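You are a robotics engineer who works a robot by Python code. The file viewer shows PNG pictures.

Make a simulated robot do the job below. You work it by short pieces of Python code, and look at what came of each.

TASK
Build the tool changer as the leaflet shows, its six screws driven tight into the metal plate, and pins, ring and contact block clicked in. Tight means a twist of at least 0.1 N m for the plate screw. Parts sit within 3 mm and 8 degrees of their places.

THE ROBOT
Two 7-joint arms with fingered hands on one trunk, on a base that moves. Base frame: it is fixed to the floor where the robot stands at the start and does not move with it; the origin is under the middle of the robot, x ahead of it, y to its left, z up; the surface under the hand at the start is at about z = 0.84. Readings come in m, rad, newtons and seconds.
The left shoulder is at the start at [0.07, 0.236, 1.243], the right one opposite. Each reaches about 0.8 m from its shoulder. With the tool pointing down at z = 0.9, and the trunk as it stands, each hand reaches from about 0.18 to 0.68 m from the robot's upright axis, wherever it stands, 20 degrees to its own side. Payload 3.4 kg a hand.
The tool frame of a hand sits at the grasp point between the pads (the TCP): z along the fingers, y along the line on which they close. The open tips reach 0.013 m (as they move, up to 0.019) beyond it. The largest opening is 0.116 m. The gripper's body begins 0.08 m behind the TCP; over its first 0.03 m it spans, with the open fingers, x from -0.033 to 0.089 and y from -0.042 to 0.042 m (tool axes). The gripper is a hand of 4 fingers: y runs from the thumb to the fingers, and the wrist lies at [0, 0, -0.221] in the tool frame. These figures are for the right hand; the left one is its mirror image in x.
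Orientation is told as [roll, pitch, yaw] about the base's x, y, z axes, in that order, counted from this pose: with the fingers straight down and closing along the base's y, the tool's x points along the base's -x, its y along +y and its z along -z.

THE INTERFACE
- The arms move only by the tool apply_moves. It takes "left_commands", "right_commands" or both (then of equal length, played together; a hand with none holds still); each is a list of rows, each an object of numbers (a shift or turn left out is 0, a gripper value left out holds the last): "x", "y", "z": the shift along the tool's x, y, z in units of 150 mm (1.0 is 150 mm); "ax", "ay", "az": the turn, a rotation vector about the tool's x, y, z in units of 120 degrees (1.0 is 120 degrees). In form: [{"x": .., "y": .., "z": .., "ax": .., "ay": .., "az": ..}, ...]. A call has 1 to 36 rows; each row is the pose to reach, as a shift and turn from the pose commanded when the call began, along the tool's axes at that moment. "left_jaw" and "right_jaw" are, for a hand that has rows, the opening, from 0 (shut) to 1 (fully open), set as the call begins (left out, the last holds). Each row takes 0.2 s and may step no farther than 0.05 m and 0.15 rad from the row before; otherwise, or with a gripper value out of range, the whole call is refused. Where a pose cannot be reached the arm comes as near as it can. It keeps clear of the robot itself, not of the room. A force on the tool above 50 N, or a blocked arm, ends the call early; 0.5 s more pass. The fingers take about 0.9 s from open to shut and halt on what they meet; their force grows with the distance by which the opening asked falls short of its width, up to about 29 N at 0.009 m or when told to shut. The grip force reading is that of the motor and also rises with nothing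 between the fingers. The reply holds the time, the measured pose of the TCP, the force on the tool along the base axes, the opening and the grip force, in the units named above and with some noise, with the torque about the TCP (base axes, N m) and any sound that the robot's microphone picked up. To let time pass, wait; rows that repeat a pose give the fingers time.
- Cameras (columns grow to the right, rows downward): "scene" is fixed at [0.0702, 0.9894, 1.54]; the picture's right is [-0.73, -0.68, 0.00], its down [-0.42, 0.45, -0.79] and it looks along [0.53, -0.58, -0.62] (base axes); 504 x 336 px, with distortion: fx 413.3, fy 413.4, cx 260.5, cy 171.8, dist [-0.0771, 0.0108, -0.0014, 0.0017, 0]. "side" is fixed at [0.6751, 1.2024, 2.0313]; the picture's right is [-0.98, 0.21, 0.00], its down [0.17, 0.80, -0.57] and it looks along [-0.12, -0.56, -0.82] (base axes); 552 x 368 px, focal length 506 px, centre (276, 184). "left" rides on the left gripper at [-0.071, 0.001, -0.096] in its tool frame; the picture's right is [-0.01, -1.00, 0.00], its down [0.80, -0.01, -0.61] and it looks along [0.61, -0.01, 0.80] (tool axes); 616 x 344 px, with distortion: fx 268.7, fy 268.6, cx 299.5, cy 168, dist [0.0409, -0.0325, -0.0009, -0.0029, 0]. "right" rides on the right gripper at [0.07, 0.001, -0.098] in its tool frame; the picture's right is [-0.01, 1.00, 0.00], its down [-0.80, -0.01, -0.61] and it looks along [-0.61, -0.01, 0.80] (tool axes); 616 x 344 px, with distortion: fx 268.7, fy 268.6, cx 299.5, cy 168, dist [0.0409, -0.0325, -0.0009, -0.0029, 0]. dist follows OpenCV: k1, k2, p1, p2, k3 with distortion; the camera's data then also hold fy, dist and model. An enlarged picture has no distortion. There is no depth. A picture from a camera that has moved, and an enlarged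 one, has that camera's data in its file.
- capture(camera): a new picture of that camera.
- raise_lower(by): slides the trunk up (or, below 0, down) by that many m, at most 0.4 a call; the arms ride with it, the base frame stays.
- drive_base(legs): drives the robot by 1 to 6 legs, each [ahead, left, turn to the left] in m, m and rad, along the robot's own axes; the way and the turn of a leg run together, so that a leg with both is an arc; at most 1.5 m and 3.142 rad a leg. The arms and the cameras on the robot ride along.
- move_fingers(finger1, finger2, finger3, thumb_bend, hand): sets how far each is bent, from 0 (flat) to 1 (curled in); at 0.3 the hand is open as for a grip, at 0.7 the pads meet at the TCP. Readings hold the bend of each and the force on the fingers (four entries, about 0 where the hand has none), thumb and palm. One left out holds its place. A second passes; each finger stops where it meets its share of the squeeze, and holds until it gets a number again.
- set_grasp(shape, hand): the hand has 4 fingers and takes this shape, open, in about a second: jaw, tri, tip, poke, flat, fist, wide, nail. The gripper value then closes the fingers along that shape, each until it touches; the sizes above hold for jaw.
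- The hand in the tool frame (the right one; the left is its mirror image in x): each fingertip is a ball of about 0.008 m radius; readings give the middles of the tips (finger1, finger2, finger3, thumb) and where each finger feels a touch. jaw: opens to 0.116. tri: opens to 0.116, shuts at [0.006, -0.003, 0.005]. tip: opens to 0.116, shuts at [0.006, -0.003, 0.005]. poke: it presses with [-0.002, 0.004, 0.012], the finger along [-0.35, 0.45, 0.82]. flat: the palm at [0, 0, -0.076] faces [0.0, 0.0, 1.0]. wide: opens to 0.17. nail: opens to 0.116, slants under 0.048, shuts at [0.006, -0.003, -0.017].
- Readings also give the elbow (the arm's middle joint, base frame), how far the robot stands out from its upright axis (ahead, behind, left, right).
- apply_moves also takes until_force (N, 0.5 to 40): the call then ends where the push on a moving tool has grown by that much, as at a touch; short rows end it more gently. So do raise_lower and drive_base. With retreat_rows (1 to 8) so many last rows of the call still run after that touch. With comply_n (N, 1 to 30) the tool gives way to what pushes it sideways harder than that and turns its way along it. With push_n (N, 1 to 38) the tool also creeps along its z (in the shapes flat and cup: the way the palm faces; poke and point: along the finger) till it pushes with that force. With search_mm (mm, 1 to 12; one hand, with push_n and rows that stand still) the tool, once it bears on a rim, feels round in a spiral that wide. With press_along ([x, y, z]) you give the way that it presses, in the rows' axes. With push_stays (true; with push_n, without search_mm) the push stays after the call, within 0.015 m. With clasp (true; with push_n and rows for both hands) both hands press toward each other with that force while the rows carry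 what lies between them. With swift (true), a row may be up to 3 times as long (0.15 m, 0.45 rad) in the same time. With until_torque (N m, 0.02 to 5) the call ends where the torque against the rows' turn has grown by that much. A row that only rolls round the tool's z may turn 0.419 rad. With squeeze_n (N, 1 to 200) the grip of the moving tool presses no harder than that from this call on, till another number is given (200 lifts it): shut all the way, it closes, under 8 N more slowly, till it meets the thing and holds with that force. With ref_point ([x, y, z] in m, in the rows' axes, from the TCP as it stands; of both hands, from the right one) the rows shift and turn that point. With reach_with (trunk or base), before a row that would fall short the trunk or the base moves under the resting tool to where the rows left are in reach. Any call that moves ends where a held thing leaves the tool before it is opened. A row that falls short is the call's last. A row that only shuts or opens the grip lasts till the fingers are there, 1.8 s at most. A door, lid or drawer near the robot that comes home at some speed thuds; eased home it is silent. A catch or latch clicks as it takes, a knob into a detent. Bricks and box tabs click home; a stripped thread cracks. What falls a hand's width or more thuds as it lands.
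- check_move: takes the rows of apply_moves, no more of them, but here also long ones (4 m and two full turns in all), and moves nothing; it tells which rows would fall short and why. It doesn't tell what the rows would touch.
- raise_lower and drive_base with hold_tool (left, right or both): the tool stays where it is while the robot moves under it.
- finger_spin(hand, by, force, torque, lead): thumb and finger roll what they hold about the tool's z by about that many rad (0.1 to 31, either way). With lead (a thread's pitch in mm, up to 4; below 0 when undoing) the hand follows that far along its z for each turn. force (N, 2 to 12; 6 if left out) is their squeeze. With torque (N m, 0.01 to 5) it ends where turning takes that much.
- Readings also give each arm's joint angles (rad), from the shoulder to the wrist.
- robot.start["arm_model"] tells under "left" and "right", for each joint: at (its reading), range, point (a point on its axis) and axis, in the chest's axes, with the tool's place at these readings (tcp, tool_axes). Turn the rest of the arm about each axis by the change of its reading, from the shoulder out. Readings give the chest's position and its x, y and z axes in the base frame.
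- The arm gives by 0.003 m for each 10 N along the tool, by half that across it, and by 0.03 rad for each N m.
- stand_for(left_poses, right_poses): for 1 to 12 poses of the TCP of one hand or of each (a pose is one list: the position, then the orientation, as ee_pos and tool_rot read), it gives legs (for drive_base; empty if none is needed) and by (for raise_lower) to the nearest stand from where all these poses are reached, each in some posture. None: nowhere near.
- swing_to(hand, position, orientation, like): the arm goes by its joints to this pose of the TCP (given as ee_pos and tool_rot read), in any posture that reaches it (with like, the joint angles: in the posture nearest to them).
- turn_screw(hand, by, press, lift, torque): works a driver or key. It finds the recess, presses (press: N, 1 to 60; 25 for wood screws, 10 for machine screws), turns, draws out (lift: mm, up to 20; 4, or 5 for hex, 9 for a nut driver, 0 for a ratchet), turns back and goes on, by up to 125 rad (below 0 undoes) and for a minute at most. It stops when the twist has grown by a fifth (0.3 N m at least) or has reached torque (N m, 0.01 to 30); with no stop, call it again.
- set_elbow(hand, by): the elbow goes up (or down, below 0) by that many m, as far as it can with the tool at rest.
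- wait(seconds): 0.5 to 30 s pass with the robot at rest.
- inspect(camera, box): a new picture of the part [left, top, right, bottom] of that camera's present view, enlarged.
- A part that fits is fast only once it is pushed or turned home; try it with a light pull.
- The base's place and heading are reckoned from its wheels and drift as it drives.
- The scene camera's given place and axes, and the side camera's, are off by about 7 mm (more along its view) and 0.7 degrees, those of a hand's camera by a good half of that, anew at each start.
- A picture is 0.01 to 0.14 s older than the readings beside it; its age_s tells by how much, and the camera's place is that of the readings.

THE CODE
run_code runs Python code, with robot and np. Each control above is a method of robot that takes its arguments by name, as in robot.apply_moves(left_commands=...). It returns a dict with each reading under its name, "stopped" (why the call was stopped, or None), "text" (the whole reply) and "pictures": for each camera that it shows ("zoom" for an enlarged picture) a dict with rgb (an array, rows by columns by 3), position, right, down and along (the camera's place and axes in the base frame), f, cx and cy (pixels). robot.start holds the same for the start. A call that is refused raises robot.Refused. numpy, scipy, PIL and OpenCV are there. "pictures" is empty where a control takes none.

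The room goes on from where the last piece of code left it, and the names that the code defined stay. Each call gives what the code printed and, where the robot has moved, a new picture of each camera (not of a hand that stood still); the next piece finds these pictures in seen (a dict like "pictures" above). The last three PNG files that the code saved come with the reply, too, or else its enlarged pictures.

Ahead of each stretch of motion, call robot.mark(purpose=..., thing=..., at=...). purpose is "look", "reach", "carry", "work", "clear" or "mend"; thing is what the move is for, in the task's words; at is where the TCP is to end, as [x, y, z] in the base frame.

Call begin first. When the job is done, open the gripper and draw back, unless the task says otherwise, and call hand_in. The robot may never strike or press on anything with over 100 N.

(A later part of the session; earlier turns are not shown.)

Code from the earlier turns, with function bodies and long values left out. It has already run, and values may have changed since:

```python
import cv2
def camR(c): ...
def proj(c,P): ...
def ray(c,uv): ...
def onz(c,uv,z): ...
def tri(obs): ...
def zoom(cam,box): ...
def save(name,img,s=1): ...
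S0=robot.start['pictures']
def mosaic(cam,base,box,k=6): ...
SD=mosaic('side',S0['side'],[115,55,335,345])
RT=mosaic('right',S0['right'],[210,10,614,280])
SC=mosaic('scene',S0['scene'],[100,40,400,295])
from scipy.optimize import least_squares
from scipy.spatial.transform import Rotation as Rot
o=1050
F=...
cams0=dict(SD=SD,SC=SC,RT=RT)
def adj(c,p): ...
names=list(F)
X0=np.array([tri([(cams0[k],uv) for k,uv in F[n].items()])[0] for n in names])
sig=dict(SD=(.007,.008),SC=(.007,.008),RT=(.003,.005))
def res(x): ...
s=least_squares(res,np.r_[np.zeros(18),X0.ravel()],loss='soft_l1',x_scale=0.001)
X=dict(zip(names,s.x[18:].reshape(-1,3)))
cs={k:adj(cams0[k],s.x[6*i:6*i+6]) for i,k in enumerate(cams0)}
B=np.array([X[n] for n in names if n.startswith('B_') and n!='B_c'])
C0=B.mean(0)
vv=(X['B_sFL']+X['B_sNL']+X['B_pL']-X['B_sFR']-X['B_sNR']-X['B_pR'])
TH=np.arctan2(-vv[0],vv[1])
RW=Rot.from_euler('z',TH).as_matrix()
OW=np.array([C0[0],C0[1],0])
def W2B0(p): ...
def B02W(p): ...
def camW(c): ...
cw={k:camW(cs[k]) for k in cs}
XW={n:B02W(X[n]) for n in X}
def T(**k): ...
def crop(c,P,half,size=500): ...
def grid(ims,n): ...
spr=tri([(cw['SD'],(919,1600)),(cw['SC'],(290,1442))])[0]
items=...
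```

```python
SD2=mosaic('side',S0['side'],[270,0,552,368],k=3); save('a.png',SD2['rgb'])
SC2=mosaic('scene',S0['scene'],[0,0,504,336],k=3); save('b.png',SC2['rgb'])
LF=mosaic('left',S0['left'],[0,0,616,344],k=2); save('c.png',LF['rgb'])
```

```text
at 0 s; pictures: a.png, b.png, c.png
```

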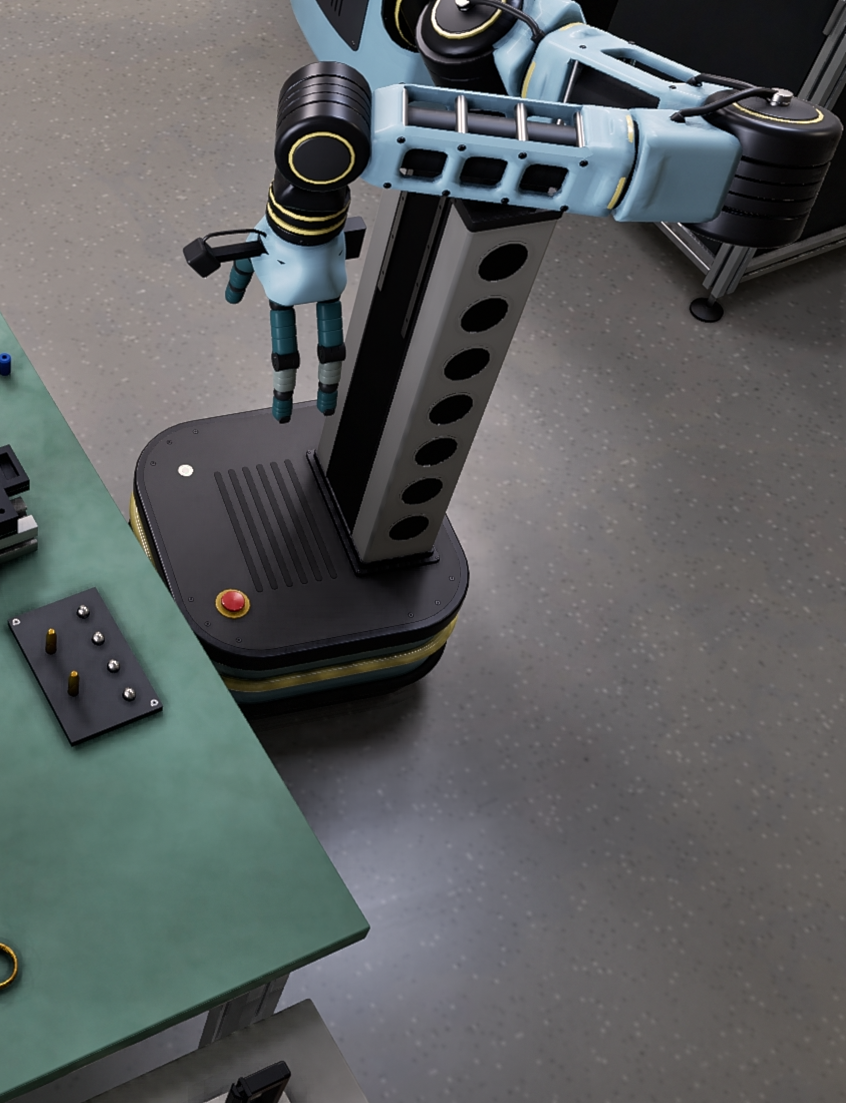

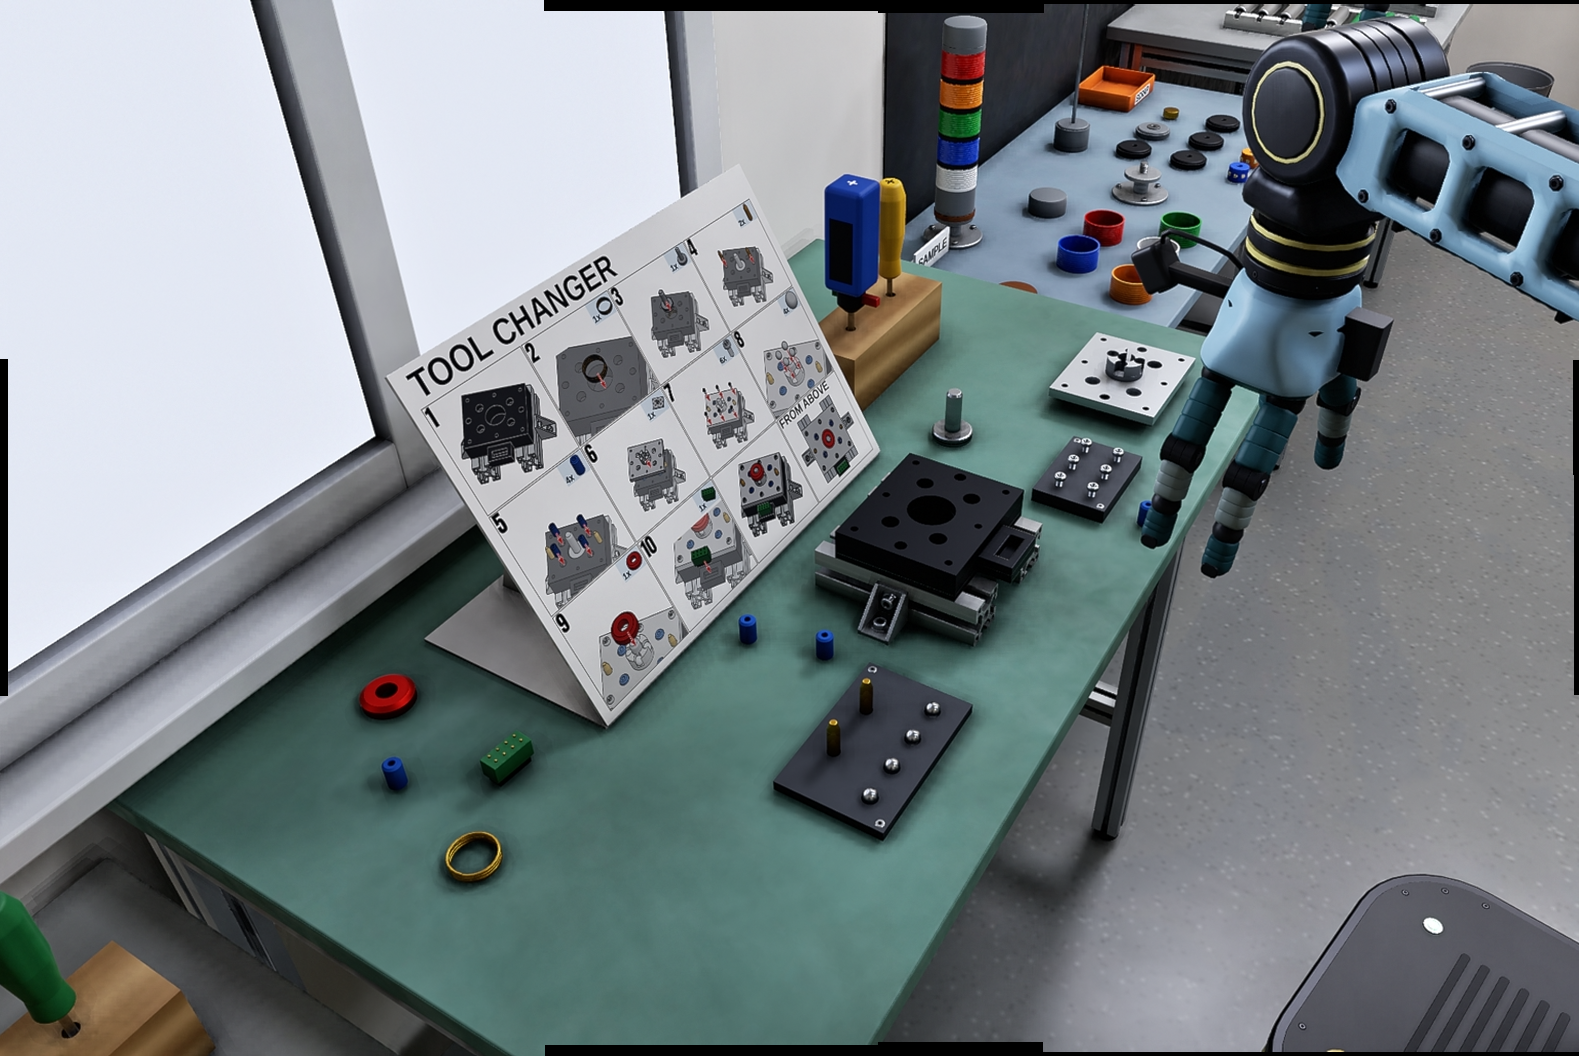

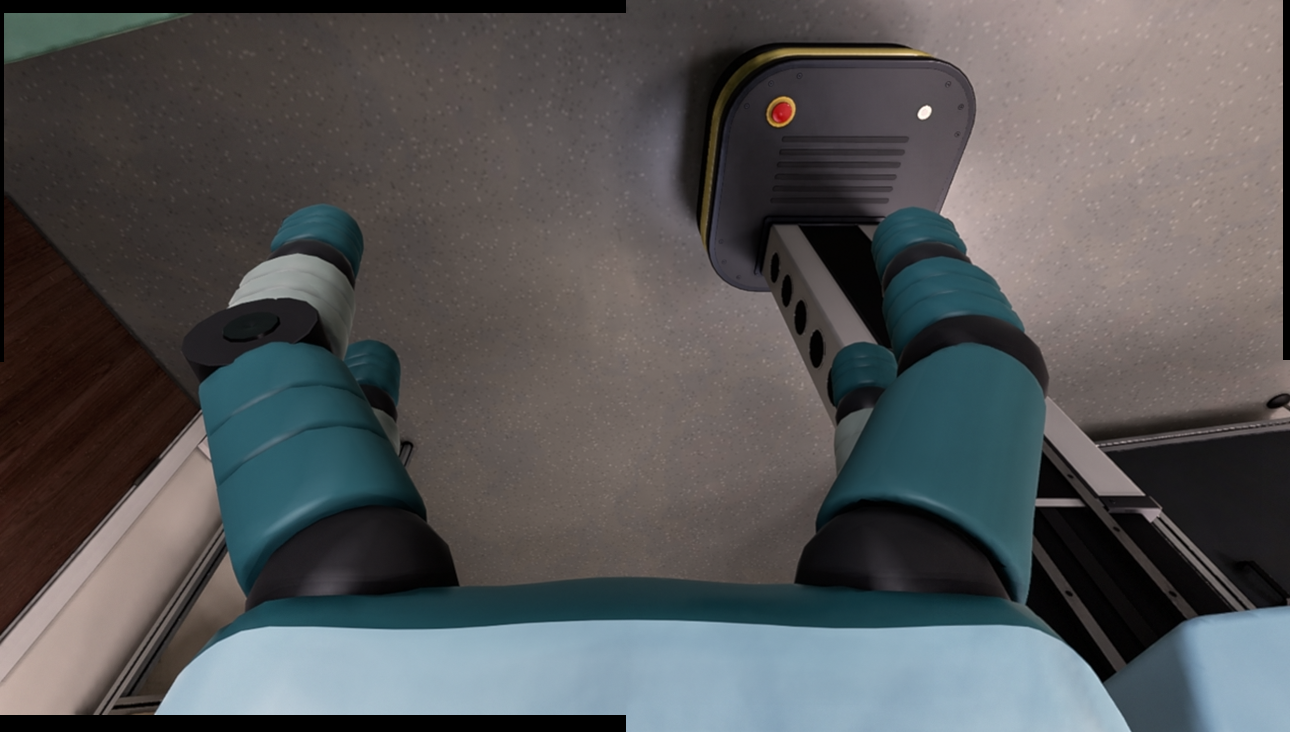

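```python
sd2=adj(SD2,s.x[0:6]); sc2=adj(SC2,s.x[6:12])
def ony(c,uv,y):
    d=ray(c,uv); t=(y-c['position'][1])/d[:,1]; return (c['position']+d*t[:,None]).squeeze()
print('estop',tri([(sd2,(233,602)),(LF,(781,110))]),'led',tri([(sd2,(185,470)),(LF,(924,112)),(sc2,(1432,926))]))
print('base front',onz(LF,[(840,48),(706,190),(975,110),(830,225)],0.2))
for y in [-0.1,-.05,0,.05,.1]: print('chest',ony(sd2,[(295,10),(320,55),(375,85)],y).ravel())
print('leg',B02W(onz(sc2,[(1105,838)],0.0)), 'green driver',B02W(onz(sc2,[(70,1028)],0.80)),B02W(onz(sc2,[(70,1028)],0.90)))
AM=robot.start['arm_model']
def fk(h,q,full=False):
    m=AM[h]; R=np.eye(3);t=np.zeros(3);P=[];A=[]
    for i in range(7):
        a=np.array(m['axis'][i]);a=a/np.linalg.norm(a);p=np.array(m['point'][i])
        P.append(R@p+t);A.append(R@a)
        Ri=Rot.from_rotvec(a*(q[i]-m['at'][i])).as_matrix()
        t=R@(p-Ri@p)+t;R=R@Ri
    pos=R@np.array(m['tcp'])+t; Rt=R@np.array(m['tool_axes']).T
    return (pos,Rt,np.array(P),np.array(A)) if full else (pos,Rt)
R00=np.diag([-1.,1,-1])
def rpy2R(r): return Rot.from_euler('xyz',r).as_matrix()@R00
def R2rpy(R): return Rot.from_matrix(R@R00).as_euler('xyz')
def Rz(a): return Rot.from_euler('z',a,degrees=True).as_matrix()
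def ik(h,p,R,q0):
    rg=np.array(AM[h]['range']);q0=np.clip(q0,rg[:,0]+.021,rg[:,1]-.021)
    def f(q):
        pp,RR=fk(h,q); return np.r_[(pp-p)*100,Rot.from_matrix(RR@R.T).as_rotvec()*30,(q-q0)*.03]
    s_=least_squares(f,q0,bounds=(rg[:,0]+.02,rg[:,1]-.02)); return s_.x,np.linalg.norm(s_.fun[:6])
tests={'left':dict(spring=(.126,.428,.84),b3=(.223,.406,.856),ring=(.291,.35,.845),cb=(.16,.355,.855),b2=(.087,.15,.856),pin=(-.038,.2,.865),ball=(-.083,.15,.845),fixR=(.02,-.054,.92),fixhi=(0,0,1.0),sock=(-.07,0,.91)),
'right':dict(piston=(.076,-.198,.88),b4=(-.139,-.159,.856),plate=(-.04,-.362,.868),drv=(.209,-.228,1.03),drvhi=(.209,-.228,1.11),scr=(-.086,-.158,1.03),fixN=(-.043,.054,1.08),fixhi=(-.043,-.054,1.13),fix=(0,0,.92))}
for st in [(-.38,.08,1.243),(-.38,.05,1.2)]:
    print(st)
    for h in tests:
        for n,p in tests[h].items():
            q,e=ik(h,np.array(p)-st,Rz(150 if h=='left' else 0)@R00,np.array([1,1.2,-.8,1.8,-1.2,1.5,1.5] if h=='left' else [1,1.2,-.8,1.8,1.2,-1.5,-1.]))
            print(h,n,np.round(q,2),round(e,2),np.round(fk(h,q,True)[2][3]+st,2))
print(robot.capture(camera='left').keys())
```

```text
estop (array([0.138 , 0.119 , 0.2395]), array([0.0021, 0.0021])) led (array([ 0.139 , -0.1226,  0.2396]), array([0.0035, 0.0041, 0.0011]))
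base front [[ 0.2228  0.0298  0.2   ]
 [-0.0172  0.222   0.2   ]
 [ 0.1298 -0.2324  0.2   ]
 [-0.0863 -0.0337  0.2   ]]
chest [ 0.1007 -0.1     1.0452  0.0624 -0.1     0.9825 -0.0114 -0.1     0.9305]
chest [ 0.1227 -0.05    1.083   0.086  -0.05    1.0228  0.015  -0.05    0.9728]
chest [0.1448 0.     1.1209 0.1095 0.     1.063  0.0414 0.     1.0151]
chest [0.1668 0.05   1.1587 0.133  0.05   1.1033 0.0677 0.05   1.0573]
chest [0.1889 0.1    1.1966 0.1566 0.1    1.1436 0.0941 0.1    1.0996]
leg [-0.0944 -0.4687  0.    ] green driver [0.2819 0.6426 0.8   ] [0.1949 0.6569 0.9   ]
(-0.38, 0.08, 1.243)
left spring [ 0.92  0.92 -1.19  1.34 -1.91  1.34  1.44] 0.0 [-0.16  0.51  1.14]
left b3 [ 1.19  0.47 -1.31  0.61 -1.83  1.34  1.17] 0.0 [-0.07  0.41  1.15]
left ring [ 1.24  0.16 -1.27  0.2  -1.89  1.23  1.08] 4.08 [-0.05  0.33  1.16]
left cb [ 1.04  0.72 -1.25  1.24 -1.93  1.4   1.54] 0.0 [-0.11  0.47  1.14]
left b2 [ 1.02  0.41 -1.36  1.5  -2.07  1.5   2.09] 0.0 [-0.09  0.4   1.11]
left pin [ 0.78  0.76 -1.29  2.11 -2.19  1.6   2.31] 0.0 [-0.15  0.48  1.1 ]
left ball [ 0.72  0.61 -1.38  2.12 -2.33  1.64  2.47] 0.0 [-0.15  0.45  1.07]
left fixR [ 1.19 -0.17 -1.47  1.22 -1.98  1.59  2.42] 0.0 [-0.07  0.24  1.15]
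left fixhi [ 1.3   0.04 -1.38  1.6  -1.84  1.75  2.56] 0.0 [-0.05  0.3   1.18]
left sock [ 1.02  0.06 -1.47  1.76 -2.11  1.72  2.68] 0.0 [-0.08  0.3   1.1 ]
right piston [ 0.79  0.96 -1.03  1.75  1.14 -1.52 -0.89] 0.0 [-0.18 -0.37  1.13]
right b4 [ 0.46  1.36 -1.21  2.49  0.84 -1.32 -0.38] 0.02 [-0.27 -0.42  1.17]
right plate [ 0.66  1.62 -1.19  1.95  1.4  -1.07 -1.19] 0.0 [-0.3  -0.43  1.24]
right drv [ 1.29  0.63 -0.99  1.07  1.16 -1.81 -1.24] 0.0 [-0.08 -0.3   1.19]
right drvhi [ 1.45  0.59 -0.98  1.01  1.18 -1.95 -1.26] 0.0 [-0.07 -0.29  1.23]
right scr [ 0.5   1.09 -0.42  2.49  1.43 -1.99 -0.46] 1.07 [-0.22 -0.4   1.14]
right fixN [ 1.29  0.34 -1.14  2.06  1.48 -1.99  0.07] 0.0 [-0.05 -0.23  1.18]
right fixhi [ 1.42  0.75 -1.03  2.22  1.75 -1.99 -0.09] 0.0 [-0.1  -0.33  1.22]
right fix [ 0.87  0.55 -1.17  1.98  1.02 -1.78 -0.31] 0.0 [-0.12 -0.28  1.09]
(-0.38, 0.05, 1.2)
left spring [ 0.97  1.   -1.14  1.38 -1.86  1.42  1.38] 0.0 [-0.17  0.5   1.11]
left b3 [ 1.24  0.57 -1.28  0.69 -1.83  1.42  1.15] 0.0 [-0.08  0.41  1.13]
left ring [ 1.31  0.2  -1.23  0.2  -1.91  1.31  1.03] 3.38 [-0.05  0.31  1.14]
left cb [ 1.08  0.81 -1.21  1.31 -1.89  1.48  1.5 ] 0.0 [-0.12  0.46  1.11]
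left b2 [ 1.06  0.53 -1.31  1.63 -2.    1.58  2.08] 0.0 [-0.09  0.4   1.09]
left pin [ 0.83  0.88 -1.22  2.22 -2.07  1.64  2.28] 0.0 [-0.16  0.48  1.08]
left ball [ 0.77  0.73 -1.32  2.27 -2.21  1.69  2.46] 0.0 [-0.15  0.45  1.05]
left fixR [ 1.25 -0.05 -1.42  1.41 -1.91  1.67  2.47] 0.0 [-0.05  0.24  1.12]
left fixhi [ 1.38  0.14 -1.33  1.71 -1.73  1.81  2.57] 0.0 [-0.04  0.29  1.16]
left sock [ 1.1   0.16 -1.42  1.92 -2.    1.78  2.72] 0.0 [-0.07  0.3   1.08]
right piston [ 0.87  0.92 -1.02  1.82  1.17 -1.64 -0.8 ] 0.0 [-0.16 -0.39  1.09]
right b4 [-0.02  0.94 -0.56  2.49  0.79 -1.8  -0.55] 2.18 [-0.29 -0.4   1.03]
right plate [ 0.74  1.66 -1.14  2.08  1.42 -1.19 -1.1 ] 0.0 [-0.3  -0.46  1.21]
right drv [ 1.37  0.57 -0.99  1.07  1.18 -1.89 -1.18] 0.0 [-0.07 -0.32  1.17]
right drvhi [ 1.58  0.52 -1.07  0.95  1.27 -1.99 -1.2 ] 0.0 [-0.06 -0.3   1.22]
right scr [ 0.94  1.06 -0.7   2.49  1.64 -1.99 -0.25] 0.46 [-0.18 -0.42  1.13]
right fixN [ 1.45  0.23 -1.14  1.93  1.6  -1.99  0.11] 0.0 [-0.04 -0.22  1.18]
right fixhi [ 1.6   0.62 -1.09  2.1   1.87 -1.99 -0.02] 0.0 [-0.08 -0.33  1.22]
right fix [ 0.98  0.44 -1.17  1.96  1.11 -1.87 -0.23] 0.0 [-0.09 -0.28  1.06]
dict_keys(['stopped', 'text', 'taken', 'pictures'])
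at 0 s; pictures: none, as the robot has not moved
```

```python
for i in range(3):
    c=robot.capture(camera='left')['pictures']['left']; print(c['position'],c['right'])
tgt=W2B0([-.38,.07,0])[:2]
a=TH; M=np.array([[np.sin(a)/a,-(1-np.cos(a))/a],[(1-np.cos(a))/a,np.sin(a)/a]])
leg=np.linalg.solve(M,tgt); print(tgt,leg)
robot.mark(purpose='reach',thing='spring',at=W2B0([.126,.428,.84]).tolist())
st=robot.drive_base(legs=[[float(leg[0]),float(leg[1]),float(a)]])
print(st['text'])
```

```text
[0.3575 0.4102 1.2074] [ 0.0086 -1.      0.0003]
[0.3575 0.4102 1.2074] [ 0.0086 -1.      0.0003]
[0.3575 0.4102 1.2074] [ 0.0086 -1.      0.0003]
[0.1856 0.3224] [0.2182 0.3021]
t: 2.8
left_ee_pos: [0.3886, 0.7807, 1.1106]
left_tool_rot: [-0.004, 0.004, 0.202]
left_force: [-0.1, -0.8, -0.3]
left_wrist_torque: [0.0, 0.01, 0.01]
left_gripper_width: 0.1158
left_finger_force: 0.2
left_shape: jaw
left_bend: [0.3, 0.3, 0.3, 0.3]
left_finger forces: [0.0, 0.0, 0.0, 0.0, 0.0, 0.1]
left_fingertips: [[-0.0189, 0.0667, 0.0052], [0.0195, 0.0663, 0.0045], [0.0192, -0.066, 0.0053], [-0.0188, -0.0661, 0.0049]]
left_joint angles: [1.025, 2.033, -0.806, 2.297, -1.22, 1.607, -1.21]
left_elbow: [0.0854, 0.7979, 1.313]
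right_ee_pos: [0.5786, 0.4589, 1.2822]
right_tool_rot: [-0.002, 0.004, 0.202]
right_force: [-0.4, 0.5, -0.1]
right_wrist_torque: [0.02, 0.01, 0.0]
right_gripper_width: 0.1157
right_finger_force: 0.0
right_shape: jaw
right_bend: [0.3, 0.3, 0.3, 0.3]
right_finger forces: [0.1, 0.1, 0.0, 0.1, 0.1, 0.0]
right_fingertips: [[0.0194, 0.0665, 0.0049], [-0.0192, 0.0662, 0.0052], [-0.0189, -0.066, 0.0045], [0.0189, -0.0656, 0.0053]]
right_joint angles: [2.011, -0.028, -1.248, 1.15, 1.881, -2.012, -0.248]
right_elbow: [0.5394, 0.1875, 1.3701]
trunk travel left (down, up): [-0.75, 0.19]
robot x, y, heading: [0.1932, 0.3187, 0.202]
stands out: [0.453, 0.263, 0.564, 0.291]
chest position: [0.1922, 0.3239, 1.2431]
chest axes: [[0.9794, 0.2017, -0.0026], [-0.2018, 0.9794, -0.003], [0.0019, 0.0034, 1.0]]
at 3 s; pictures: scene, right, left, side
```

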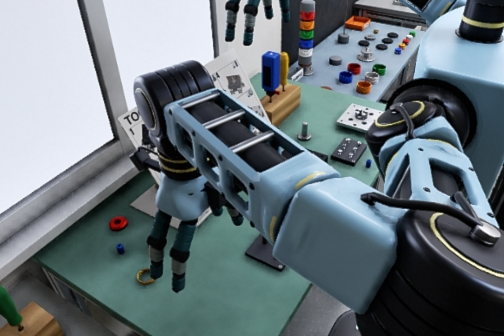

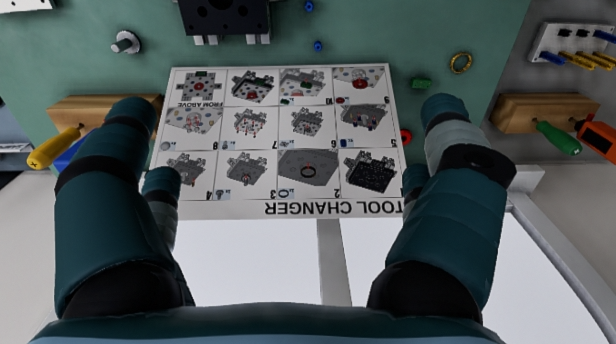

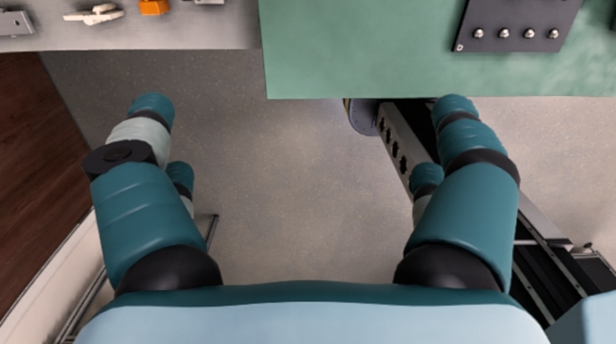

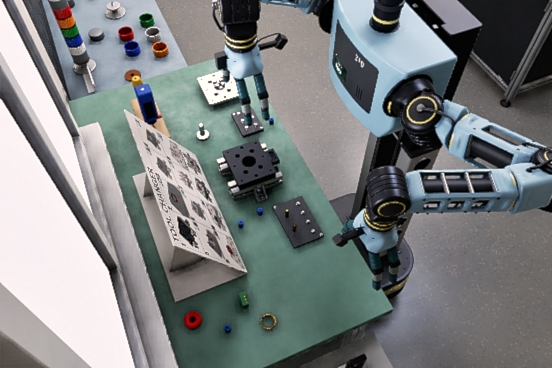

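```python
S1=dict(seen)
RT1=mosaic('right',S1['right'],[100,0,490,225]); print(RT1['rgb'].shape)
im=RT1['rgb']
save('a.png',im[380:1250,300:1900][::-1,::-1].copy())
save('b.png',im[0:620,:])
LF1=mosaic('left',S1['left'],[440,0,616,70]); save('c.png',LF1['rgb'])
```

```text
(1339, 2313, 3)
at 3 s; pictures: a.png, c.png
```

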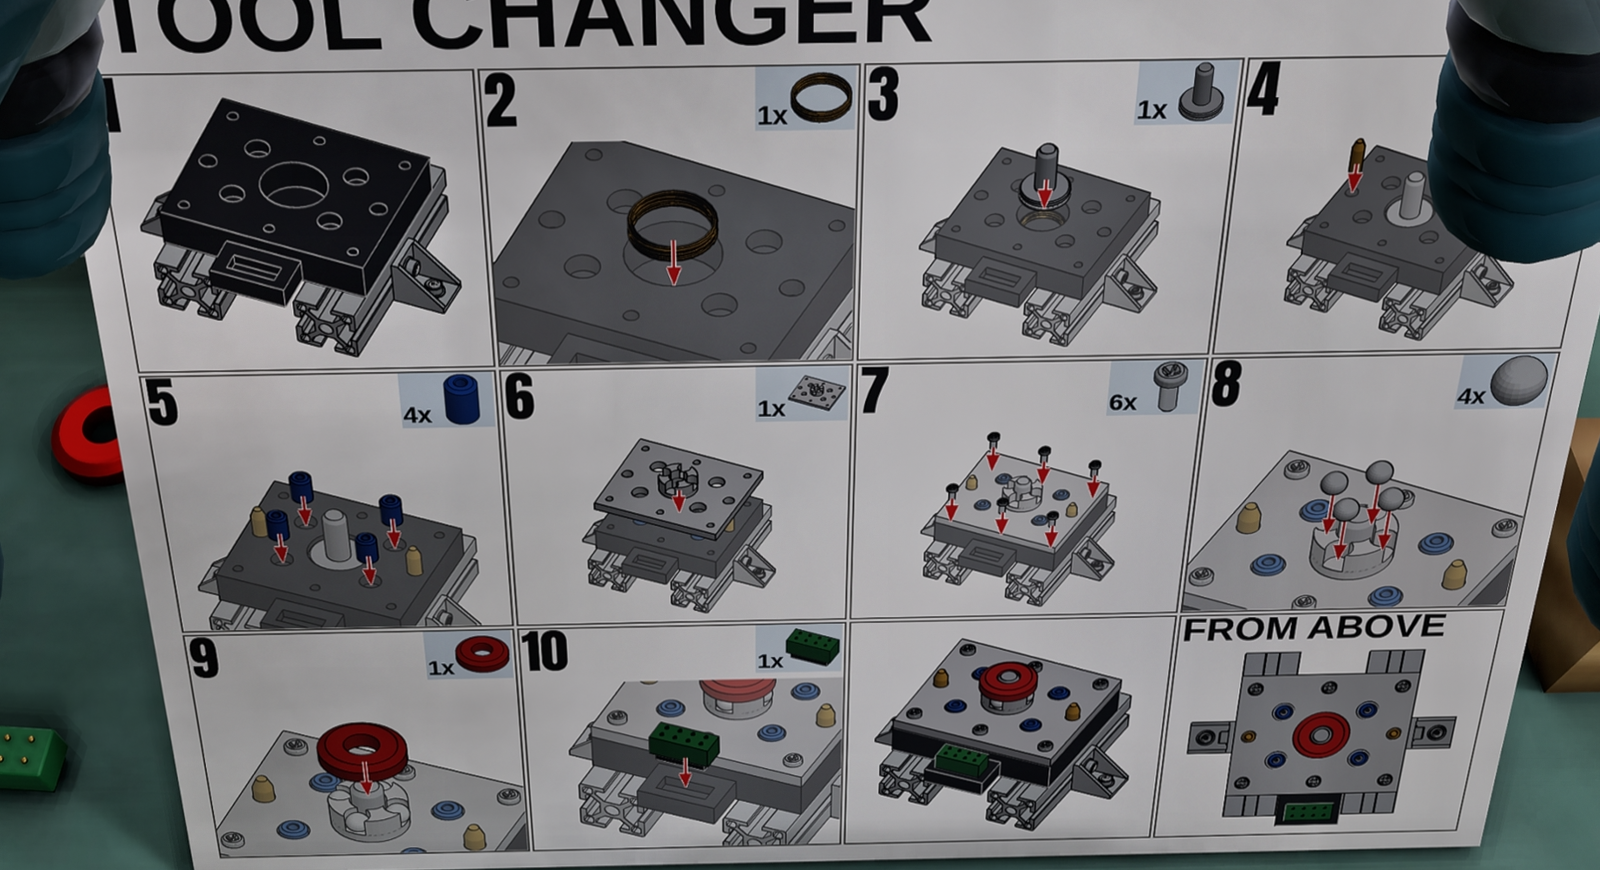

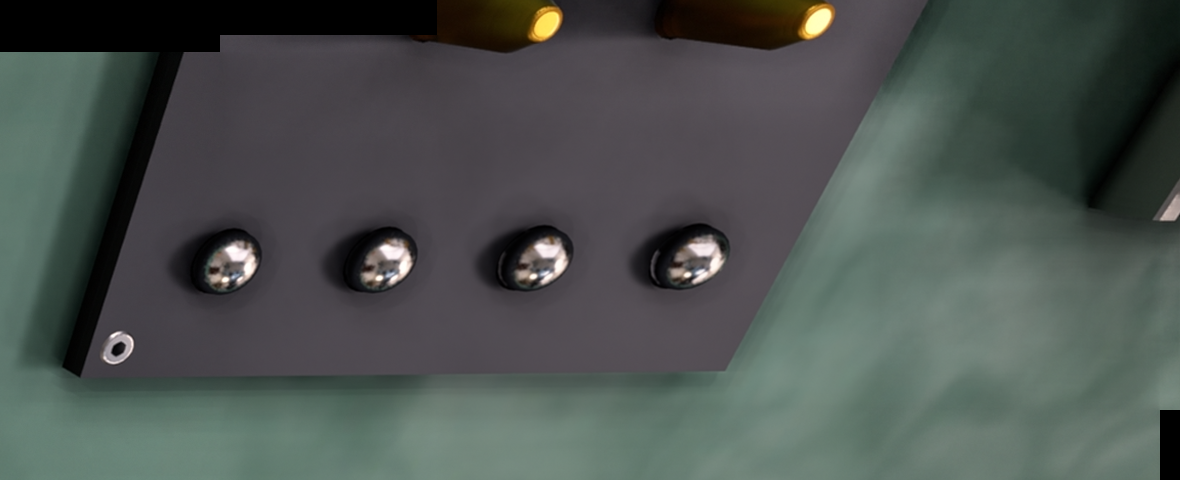

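```python
def overlay(c,pts,r=4,col=(255,0,255),img=None,lab=True):
    im=(c['rgb'] if img is None else img).copy()
    for n,p in pts.items():
        if (np.asarray(p)-c['position'])@c['along']<0.02: continue
        u=proj(c,p)
        if 0<=u[0]<im.shape[1] and 0<=u[1]<im.shape[0]:
            cv2.drawMarker(im,tuple(np.round(u).astype(int).tolist()),col,cv2.MARKER_CROSS,2*r+1,1)
            if lab: cv2.putText(im,n,(int(u[0])+6,int(u[1])-6),0,.4,col,1)
    return im
im=overlay(RT1,X)
save('a.png',im[0:640,0:1200]); save('b.png',im[0:860,1113:2313]); save('c.png',overlay(LF1,X))
```

```text
at 3 s; pictures: a.png, b.png, c.png
```

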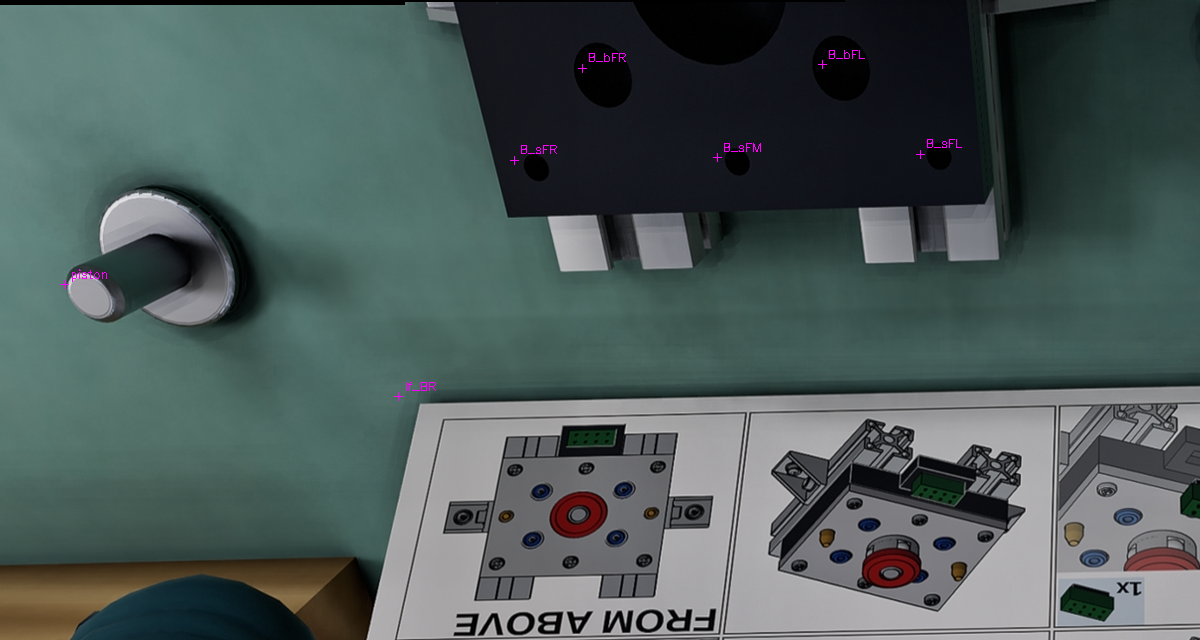

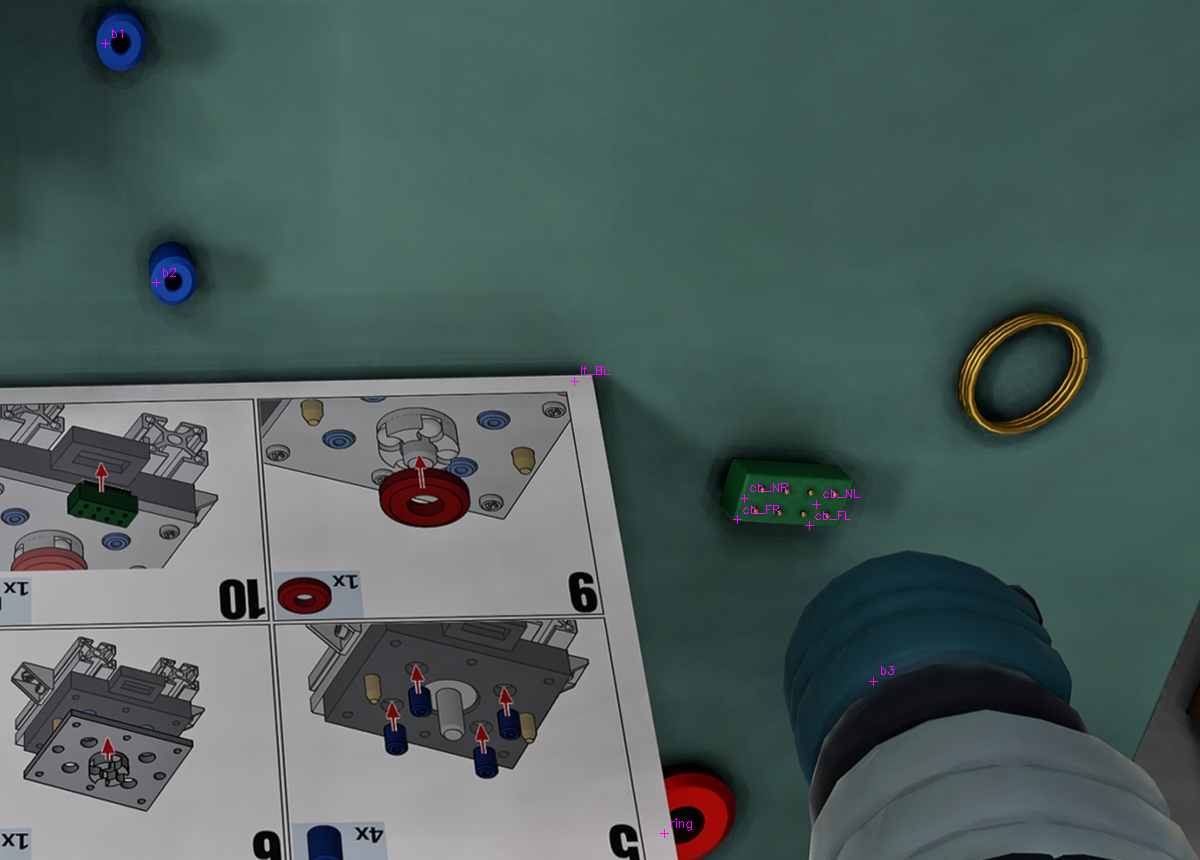

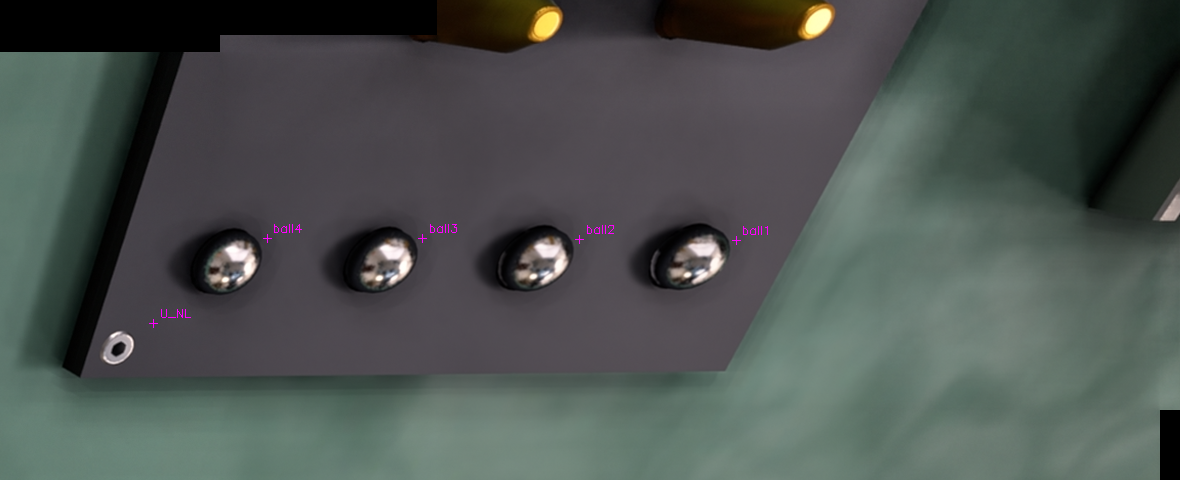

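```python
robot.mark(purpose='reach',thing='spring',at=W2B0([.126,.428,.838]).tolist())
st=robot.set_grasp(shape='nail',hand='left')
print(st['text'])
```

```text
t: 3.7
left_ee_pos: [0.3899, 0.7791, 1.1129]
left_tool_rot: [-0.002, 0.002, 0.202]
left_force: [0.7, 0.7, -0.2]
left_wrist_torque: [0.0, 0.02, 0.01]
left_gripper_width: 0.1158
left_finger_force: 0.0
left_shape: nail
left_bend: [0.3, 0.3, 0.3, 0.3]
left_finger forces: [0.0, 0.1, 0.0, 0.0, 0.1, 0.0]
left_fingertips: [[-0.0189, 0.0667, 0.0052], [0.0195, 0.0663, 0.0045], [0.0192, -0.066, 0.0053], [-0.0188, -0.0661, 0.0049]]
left_joint angles: [1.025, 2.033, -0.806, 2.299, -1.22, 1.607, -1.208]
left_elbow: [0.0854, 0.7979, 1.313]
right_ee_pos: [0.5782, 0.4569, 1.2826]
right_tool_rot: [-0.001, 0.003, 0.202]
right_force: [1.1, -0.1, 0.1]
right_wrist_torque: [0.03, 0.03, 0.0]
right_gripper_width: 0.1157
right_finger_force: 0.0
right_shape: jaw
right_bend: [0.3, 0.3, 0.3, 0.3]
right_finger forces: [0.0, 0.0, 0.0, 0.1, 0.0, 0.0]
right_fingertips: [[0.0194, 0.0665, 0.0049], [-0.0192, 0.0662, 0.0052], [-0.0189, -0.066, 0.0045], [0.0189, -0.0656, 0.0053]]
right_joint angles: [2.011, -0.026, -1.246, 1.154, 1.881, -2.012, -0.248]
right_elbow: [0.5383, 0.1822, 1.3665]
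trunk travel left (down, up): [-0.75, 0.19]
robot x, y, heading: [0.1932, 0.3187, 0.202]
stands out: [0.451, 0.263, 0.562, 0.293]
chest position: [0.1919, 0.3223, 1.2431]
chest axes: [[0.9795, 0.2017, -0.0017], [-0.2017, 0.9795, -0.0015], [0.0014, 0.0019, 1.0]]
at 4 s; pictures: scene, side
```

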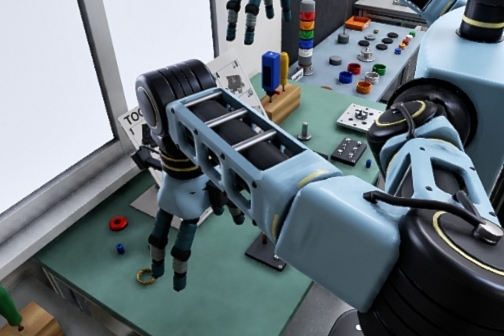

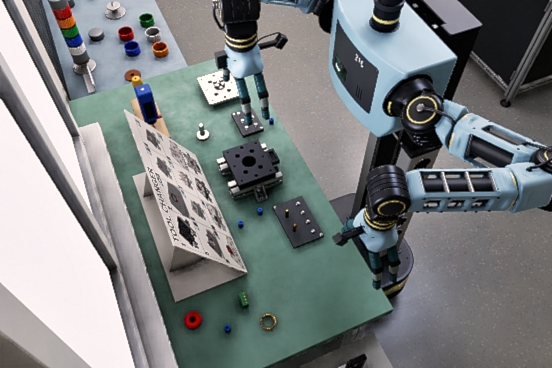

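```python
from scipy import ndimage as ndi, sparse
def orth(R):
    u,_,vt=np.linalg.svd(R); return u@vt
BASE={k:{a:b for a,b in S0[k].items()} for k in S0}
VIEWS=[]   # each: cam, stand, pos, R, obs{name:(x,y,sig)}
def newview(cam,c,stand):
    v=dict(cam=cam,stand=stand,pos=np.array(c['position'],float),R=orth(camR(c)),obs={},id=len(VIEWS),d=np.zeros(6)); VIEWS.append(v); return v
def addobs(v,c,name,uv,sig=0.7):
    v['obs'][name]=((uv[0]-c['cx'])/c['f'],(uv[1]-c['cy'])/c['f'],sig/c['f'])
G=dict(stand={0:np.array([OW[0],OW[1],0,0,0,TH]),1:np.array([OW[0],OW[1],0,0,0,TH])},he={'left':np.zeros(6),'right':np.zeros(6)},
       fix={'scene':np.r_[cw['SC']['position'],Rot.from_matrix(camR(cw['SC'])).as_rotvec()],'side':np.r_[cw['SD']['position'],Rot.from_matrix(camR(cw['SD'])).as_rotvec()]})
STAND=1
def TBW(k=None,g=None):
    p=(g or G)['stand'][STAND if k is None else k]; return Rot.from_rotvec([p[3],p[4],0]).as_matrix()@Rot.from_rotvec([0,0,p[5]]).as_matrix(),p[:3]
def W2B(p): R,t=TBW(); return np.asarray(p)@R.T+t
def B2W(p): R,t=TBW(); return (np.asarray(p)-t)@R
def vpose(v,g=None,d=None):
    g=g or G
    if v['cam'] in g['fix']:
        p=g['fix'][v['cam']]; return p[:3],Rot.from_rotvec(p[3:]).as_matrix()
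    d=v['d'] if d is None else d
    he=g['he'][v['cam']]; R,t=TBW(v['stand'],g)
    pos=v['pos']+v['R'].T@he[:3]; Rc=Rot.from_rotvec(he[3:]).as_matrix()@v['R']
    piv=v['pos']+v['R'][2]*0.12; Rn=Rot.from_rotvec(d[3:]).as_matrix()
    pos=piv+Rn@(pos-piv)+d[:3]; Rc=Rc@Rn.T
    return R.T@(pos-t),Rc@R
def inW(v,c):
    p,R=vpose(v); d=dict(c); d['position']=p; d['right'],d['down'],d['along']=R; return d
vSD=newview('side',SD,0); vSC=newview('scene',SC,0); vRT=newview('right',RT,0)
for n in F:
    for k,v,c in [('SD',vSD,SD),('SC',vSC,SC),('RT',vRT,RT)]:
        if k in F[n]: addobs(v,c,n,F[n][k],0.6 if n[:2] in('B_','P_') else 1.0)
PW={n:XW[n].copy() for n in XW}
PAT={'sFR':(1,-1),'sNR':(-1,-1),'sFM':(1,0),'sNM':(-1,0),'sFL':(1,1),'sNL':(-1,1)}
PRI={}  # name -> (point, sigma3)
def fixpat(a):
    d={'B_'+k:np.array([a[0]*p[0],a[1]*p[1],a[5]]) for k,p in PAT.items()}
    d['B_pR']=np.array([0,-a[4],a[5]]);d['B_pL']=np.array([0,a[4],a[5]]);d['B_c']=np.array([0,0,a[5]])
    for k,p in {'FR':(1,-1),'NR':(-1,-1),'FL':(1,1),'NL':(-1,1)}.items(): d['B_b'+k]=np.array([a[2]*p[0],a[3]*p[1],a[5]])
    return d
G['pat']=np.array([.0432,.0542,.0221,.0312,.0542,.9005])
def solve(verbose=True):
    fp=fixpat(G['pat'])
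    nm=[n for n in PW if n not in fp and any(n in v['obs'] for v in VIEWS)]
    hv=[v for v in VIEWS if v['cam'] in('left','right') and v['obs']]
    ks=list(G['stand'])
    x0=np.r_[G['pat'],G['he']['left'],G['he']['right'],G['fix']['scene'],G['fix']['side'],np.concatenate([G['stand'][k] for k in ks]),np.concatenate([v['d'] for v in hv]),np.concatenate([PW[n] for n in nm])]
    o1=30+6*len(ks); o2=o1+6*len(hv)
    def unpack(x):
        g=dict(pat=x[:6],he={'left':x[6:12],'right':x[12:18]},fix={'scene':x[18:24],'side':x[24:30]},stand={k:x[30+6*i:36+6*i] for i,k in enumerate(ks)})
        D={v['id']:x[o1+6*i:o1+6*i+6] for i,v in enumerate(hv)}
        P=fixpat(g['pat']); P.update(zip(nm,x[o2:].reshape(-1,3))); return g,D,P
    act=[v for v in VIEWS if v['obs']]
    OB={v['id']:np.array(list(v['obs'].values())) for v in act}
    def res(x):
        g,D,P=unpack(x); r=[]
        for v in act:
            p,R=vpose(v,g,D.get(v['id'])); Q=(np.array([P[n] for n in v['obs']])-p)@R.T; ob=OB[v['id']]
            r.append(((Q[:,:2]/Q[:,2:]-ob[:,:2])/ob[:,2:]).ravel())
        for h in g['he']: r.append(g['he'][h]/[.003,.003,.004,.006,.006,.006])
        for v in hv: r.append(D[v['id']]/([.0005]*3+[.0015]*3))
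        R,t=TBW(0,g)
        for k,v in (('scene',vSC),('side',vSD)):
            p,Rc=vpose(v,g); r.append((R@p+t-v['pos'])/.006); r.append(Rot.from_matrix(Rc@R.T@v['R'].T).as_rotvec()/.011)
        for k in ks: r.append(g['stand'][k][2:5]/[.0002,.0007,.0007])
        for n in nm:
            r.append((P[n]-PRI[n][0])/PRI[n][1] if n in PRI else (P[n]-PW[n])/.05)
        return np.concatenate(r)
    # sparsity
    m=len(res(x0)); Sp=sparse.lil_matrix((m,len(x0)),dtype=int); i=0; ni={n:j for j,n in enumerate(nm)}; hi={v['id']:j for j,v in enumerate(hv)}
    for v in act:
        cols={'left':range(6,12),'right':range(12,18),'scene':range(18,24),'side':range(24,30)}[v['cam']]; cols=list(cols)
        if v['id'] in hi: cols+=list(range(30+6*ks.index(v['stand']),36+6*ks.index(v['stand'])))+list(range(o1+6*hi[v['id']],o1+6*hi[v['id']]+6))
        for n in v['obs']:
            cc=cols+(list(range(o2+3*ni[n],o2+3*ni[n]+3)) if n in ni else list(range(6)))
            Sp[i,cc]=1;Sp[i+1,cc]=1;i+=2
    for j in list(range(6,18))+list(range(o1,o2)): Sp[i,j]=1;i+=1
    Sp[i:i+12,18:36]=1;i+=12
    for j in range(len(ks)): Sp[i:i+3,30+6*j:36+6*j]=1;i+=3
    for j in range(o2,len(x0)): Sp[i,j]=1;i+=1
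    assert i==m
    from scipy.optimize._numdiff import approx_derivative,group_columns
    Sp=Sp.tocsr(); grp=group_columns(Sp); x=x0.copy()
    for it in range(8):
        r=res(x); J=approx_derivative(res,x,method='2-point',abs_step=1e-7,sparsity=(Sp,grp)).toarray()
        w=1/np.sqrt(1+(r/2.)**2) if it>1 else np.ones(m)
        dx=np.linalg.solve(J.T@(J*w[:,None]),-J.T@(w*r)); x+=dx
        if it>2 and abs(dx).max()<1e-5: break
    g,D,P=unpack(x); G.update({k:({a:b.copy() for a,b in val.items()} if isinstance(val,dict) else val.copy()) for k,val in g.items()})
    for v in hv: v['d']=D[v['id']].copy()
    PW.update({n:p.copy() for n,p in P.items()})
    if verbose:
        r=res(x);i=0
        print('pat',G['pat']*1000,'\nheL',G['he']['left']*1000,'heR',G['he']['right']*1000,'\nstand',G['stand'][STAND])
        for v in act:
            rr=r[i:i+2*len(v['obs'])].reshape(-1,2); i+=rr.size; e=np.linalg.norm(rr,axis=1)
            if v['id']>=len(VIEWS)-(4 if verbose is True else verbose): print(v['id'],v['cam'],len(e),'rms %.2f'%np.sqrt(np.mean(e**2)),[(n,round(float(q),1)) for n,q in zip(v['obs'],e) if q>3],np.round(v['d']*1000,1))
def snap(cam):
    c=robot.capture(camera=cam)['pictures'][cam]
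    if cam=='scene': return vSC
    if cam=='side': return vSD
    v=newview(cam,c,STAND); v['c']=c; return v
def zat(v,P,k=6):
    """zoom of camera v at W point P, in W"""
    b=inW(v,BASE[v['cam']]); H,W=b['rgb'].shape[:2]
    Q=camR(b)@(np.asarray(P)-b['position'])
    if Q[2]<.02 or abs(Q[0]/Q[2])>1.3 or abs(Q[1]/Q[2])>.8: return None
    u=proj(b,P)
    if not(0<u[0]<W and 0<u[1]<H): return None
    tw,th=W/k,H/k; x=np.clip(u[0],tw/2,W-tw/2);y=np.clip(u[1],th/2,H-th/2)
    return inW(v,zoom(v['cam'],[x-tw/2,y-th/2,x+tw/2,y+th/2]))
def samp(c,P,img=None):
    uv=proj(c,P).astype(np.float32); im=(c['rgb'] if img is None else img).astype(np.float32)
    o=cv2.remap(im,uv[...,0],uv[...,1],cv2.INTER_LINEAR,borderMode=cv2.BORDER_CONSTANT,borderValue=(np.nan,)*3); return o
def ortho(c,P,half,n=300):
    g=np.linspace(half,-half,n); U,V=np.meshgrid(g,g,indexing='ij')
    return samp(c,np.asarray(P)+np.stack([U,V,0*U],-1))
def findcirc(c,P,r,search=.002,sign=1,ch=None,band=.0006,ang=None):
    """circle of radius r on the plane z=P[2]; sign=1: brighter outside"""
    P=np.array(P,float); im=c['rgb'].astype(np.float32)
    g=np.log(cv2.GaussianBlur(im.mean(2) if ch is None else im[...,ch],(0,0),0.8)+12)
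    a=np.linspace(0,2*np.pi,72,endpoint=False) if ang is None else np.radians(np.linspace(ang[0],ang[1],72)); e=np.stack([np.cos(a),np.sin(a),0*a],-1)
    px=np.linalg.norm(P-c['position'])/c['f']; d=max(px*1.3,.00015)
    stp=max(d*.7,search/25); gs=np.arange(-search,search+1e-9,stp); O=np.stack(np.meshgrid(gs,gs,[0]),-1).reshape(-1,1,3)
    df=sign*(samp(c,P+O+e*(r+d),g)-samp(c,P+O+e*(r-d),g)); sc_=np.nan_to_num(np.tanh(df/.15)).mean(1)
    P=P+O[np.argmax(sc_),0]
    for it in range(2):
        t=np.arange(-max(band,2.5*px),max(band,2.5*px),px/4); pr=samp(c,P+e[:,None]*(r+t)[None,:,None],g)
        gr=sign*np.gradient(ndi.gaussian_filter1d(np.exp(pr),2,axis=1,mode='nearest'),axis=1); ok=~np.isnan(gr).any(1); gr=np.nan_to_num(gr)
        k=gr.argmax(1); s_=gr.max(1); ok&=(k>1)&(k<len(t)-2)&(s_>0.3*np.median(s_))
        if ok.sum()<20: return None
        rr=r+t[k]; f=least_squares(lambda p:(e[ok,:2]@p[:2]+p[2]-rr[ok])/px,[0,0,r],loss='cauchy',f_scale=.5,x_scale=px)
        P[:2]+=f.x[:2]; r=f.x[2]
    return dict(P=P,r=r,inl=float((abs(f.fun)<1).sum()/72),uv=proj(c,P),px=px)
def feat(n):
    if n[:3] in('B_s','P_s'): return .0031,1
    if n[:3] in('B_p','P_p'): return .0054,1
    if n[:3] in('B_b','P_b'): return .0075,1
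    if n=='B_c': return .0206,1
    if n in('b1','b2','b3','b4'): return .0028,1
    if n[:2] in('U_','T_'): return .0031,-1
    if n in('pin1','pin2'): return .0026,-1
    if n=='ring': return .0085,1
    if n=='piston': return .006,-1
RAD={}
def observe(v,ns,search=.002,k=6,show='o.png',mininl=.6,add=True):
    ims=[];out={}
    for n in ns:
        r,sg=feat(n); r=RAD.get(n,RAD.get(n[:3],r))
        D=np.linalg.norm(vpose(v)[0]-PW[n]); kk=min(k,max(1.5,BASE[v['cam']]['rgb'].shape[0]*D/(BASE[v['cam']]['f']*2.4*(r+search))))
        c=zat(v,PW[n],kk)
        if c is None: continue
        f=findcirc(c,PW[n],r,search,sg,ch=2 if n in('b1','b2','b3','b4') else (0 if n=='ring' else None))
        ok=f is not None and f['inl']>=mininl
        P=f['P'] if f else PW[n]; hf=r*1.7
        im=np.nan_to_num(ortho(c,P,hf,150)); im=(255*(im/max(im.max(),1))**.7).astype(np.uint8)
        if f: cv2.circle(im,(75*16-8,75*16-8),int(f['r']/hf*75*16),(0,255,0) if ok else (255,0,0),1,cv2.LINE_AA,4)
        cv2.putText(im,n,(2,12),0,.45,(255,255,0),1); ims.append(im)
        if ok:
            out[n]=f
            if add: addobs(v,c,n,f['uv'],max(.5,.00008/f['px']))
    print(v['cam'],' '.join('%s(%.1f,%.1f r%.2f i%.1f)'%(n,*((f['P']-PW[n])[:2]*1000),f['r']*1000,f['inl']) for n,f in out.items()))
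    if ims and show: save(show,grid(ims,min(8,len(ims))))
    return out
solve()
FIXH=[n for n in PW if n[:2]=='B_']
vr=snap('right'); observe(vr,FIXH+['b1','b2','piston'],search=.008,show='a.png')
vl=snap('left'); observe(vl,['U_NL','pin1','pin2'],search=.012,show='b.png');
```

```text
Traceback (most recent call last):
  File "code13", line 166, in <module>
    solve()
    ~~~~~^^
  File "code13", line 88, in solve
    dx=np.linalg.solve(J.T@(J*w[:,None]),-J.T@(w*r)); x+=dx
numpy.linalg.LinAlgError: Singular matrix
at 4 s; pictures: none, as the robot has not moved
```

```python
FIXH=[n for n in PW if n[:2]=='B_']
vr=snap('right'); observe(vr,FIXH+['b1','b2','piston'],search=.008,show='a.png')
vl=snap('left'); observe(vl,['U_NL','pin1','pin2'],search=.012,show='b.png');
```

```text
right B_sFR(2.4,2.8 r3.27 i1.0) B_sFM(1.6,2.8 r3.27 i1.0) B_sFL(0.9,2.8 r3.27 i1.0) B_bFR(2.1,2.5 r7.41 i1.0) B_bFL(1.2,2.5 r7.42 i1.0) b1(0.2,2.4 r2.66 i1.0) b2(0.1,3.4 r2.63 i1.0) piston(4.0,2.7 r6.10 i0.8)
left U_NL(-5.0,4.9 r3.03 i0.9)
at 4 s; pictures: a.png, b.png
```

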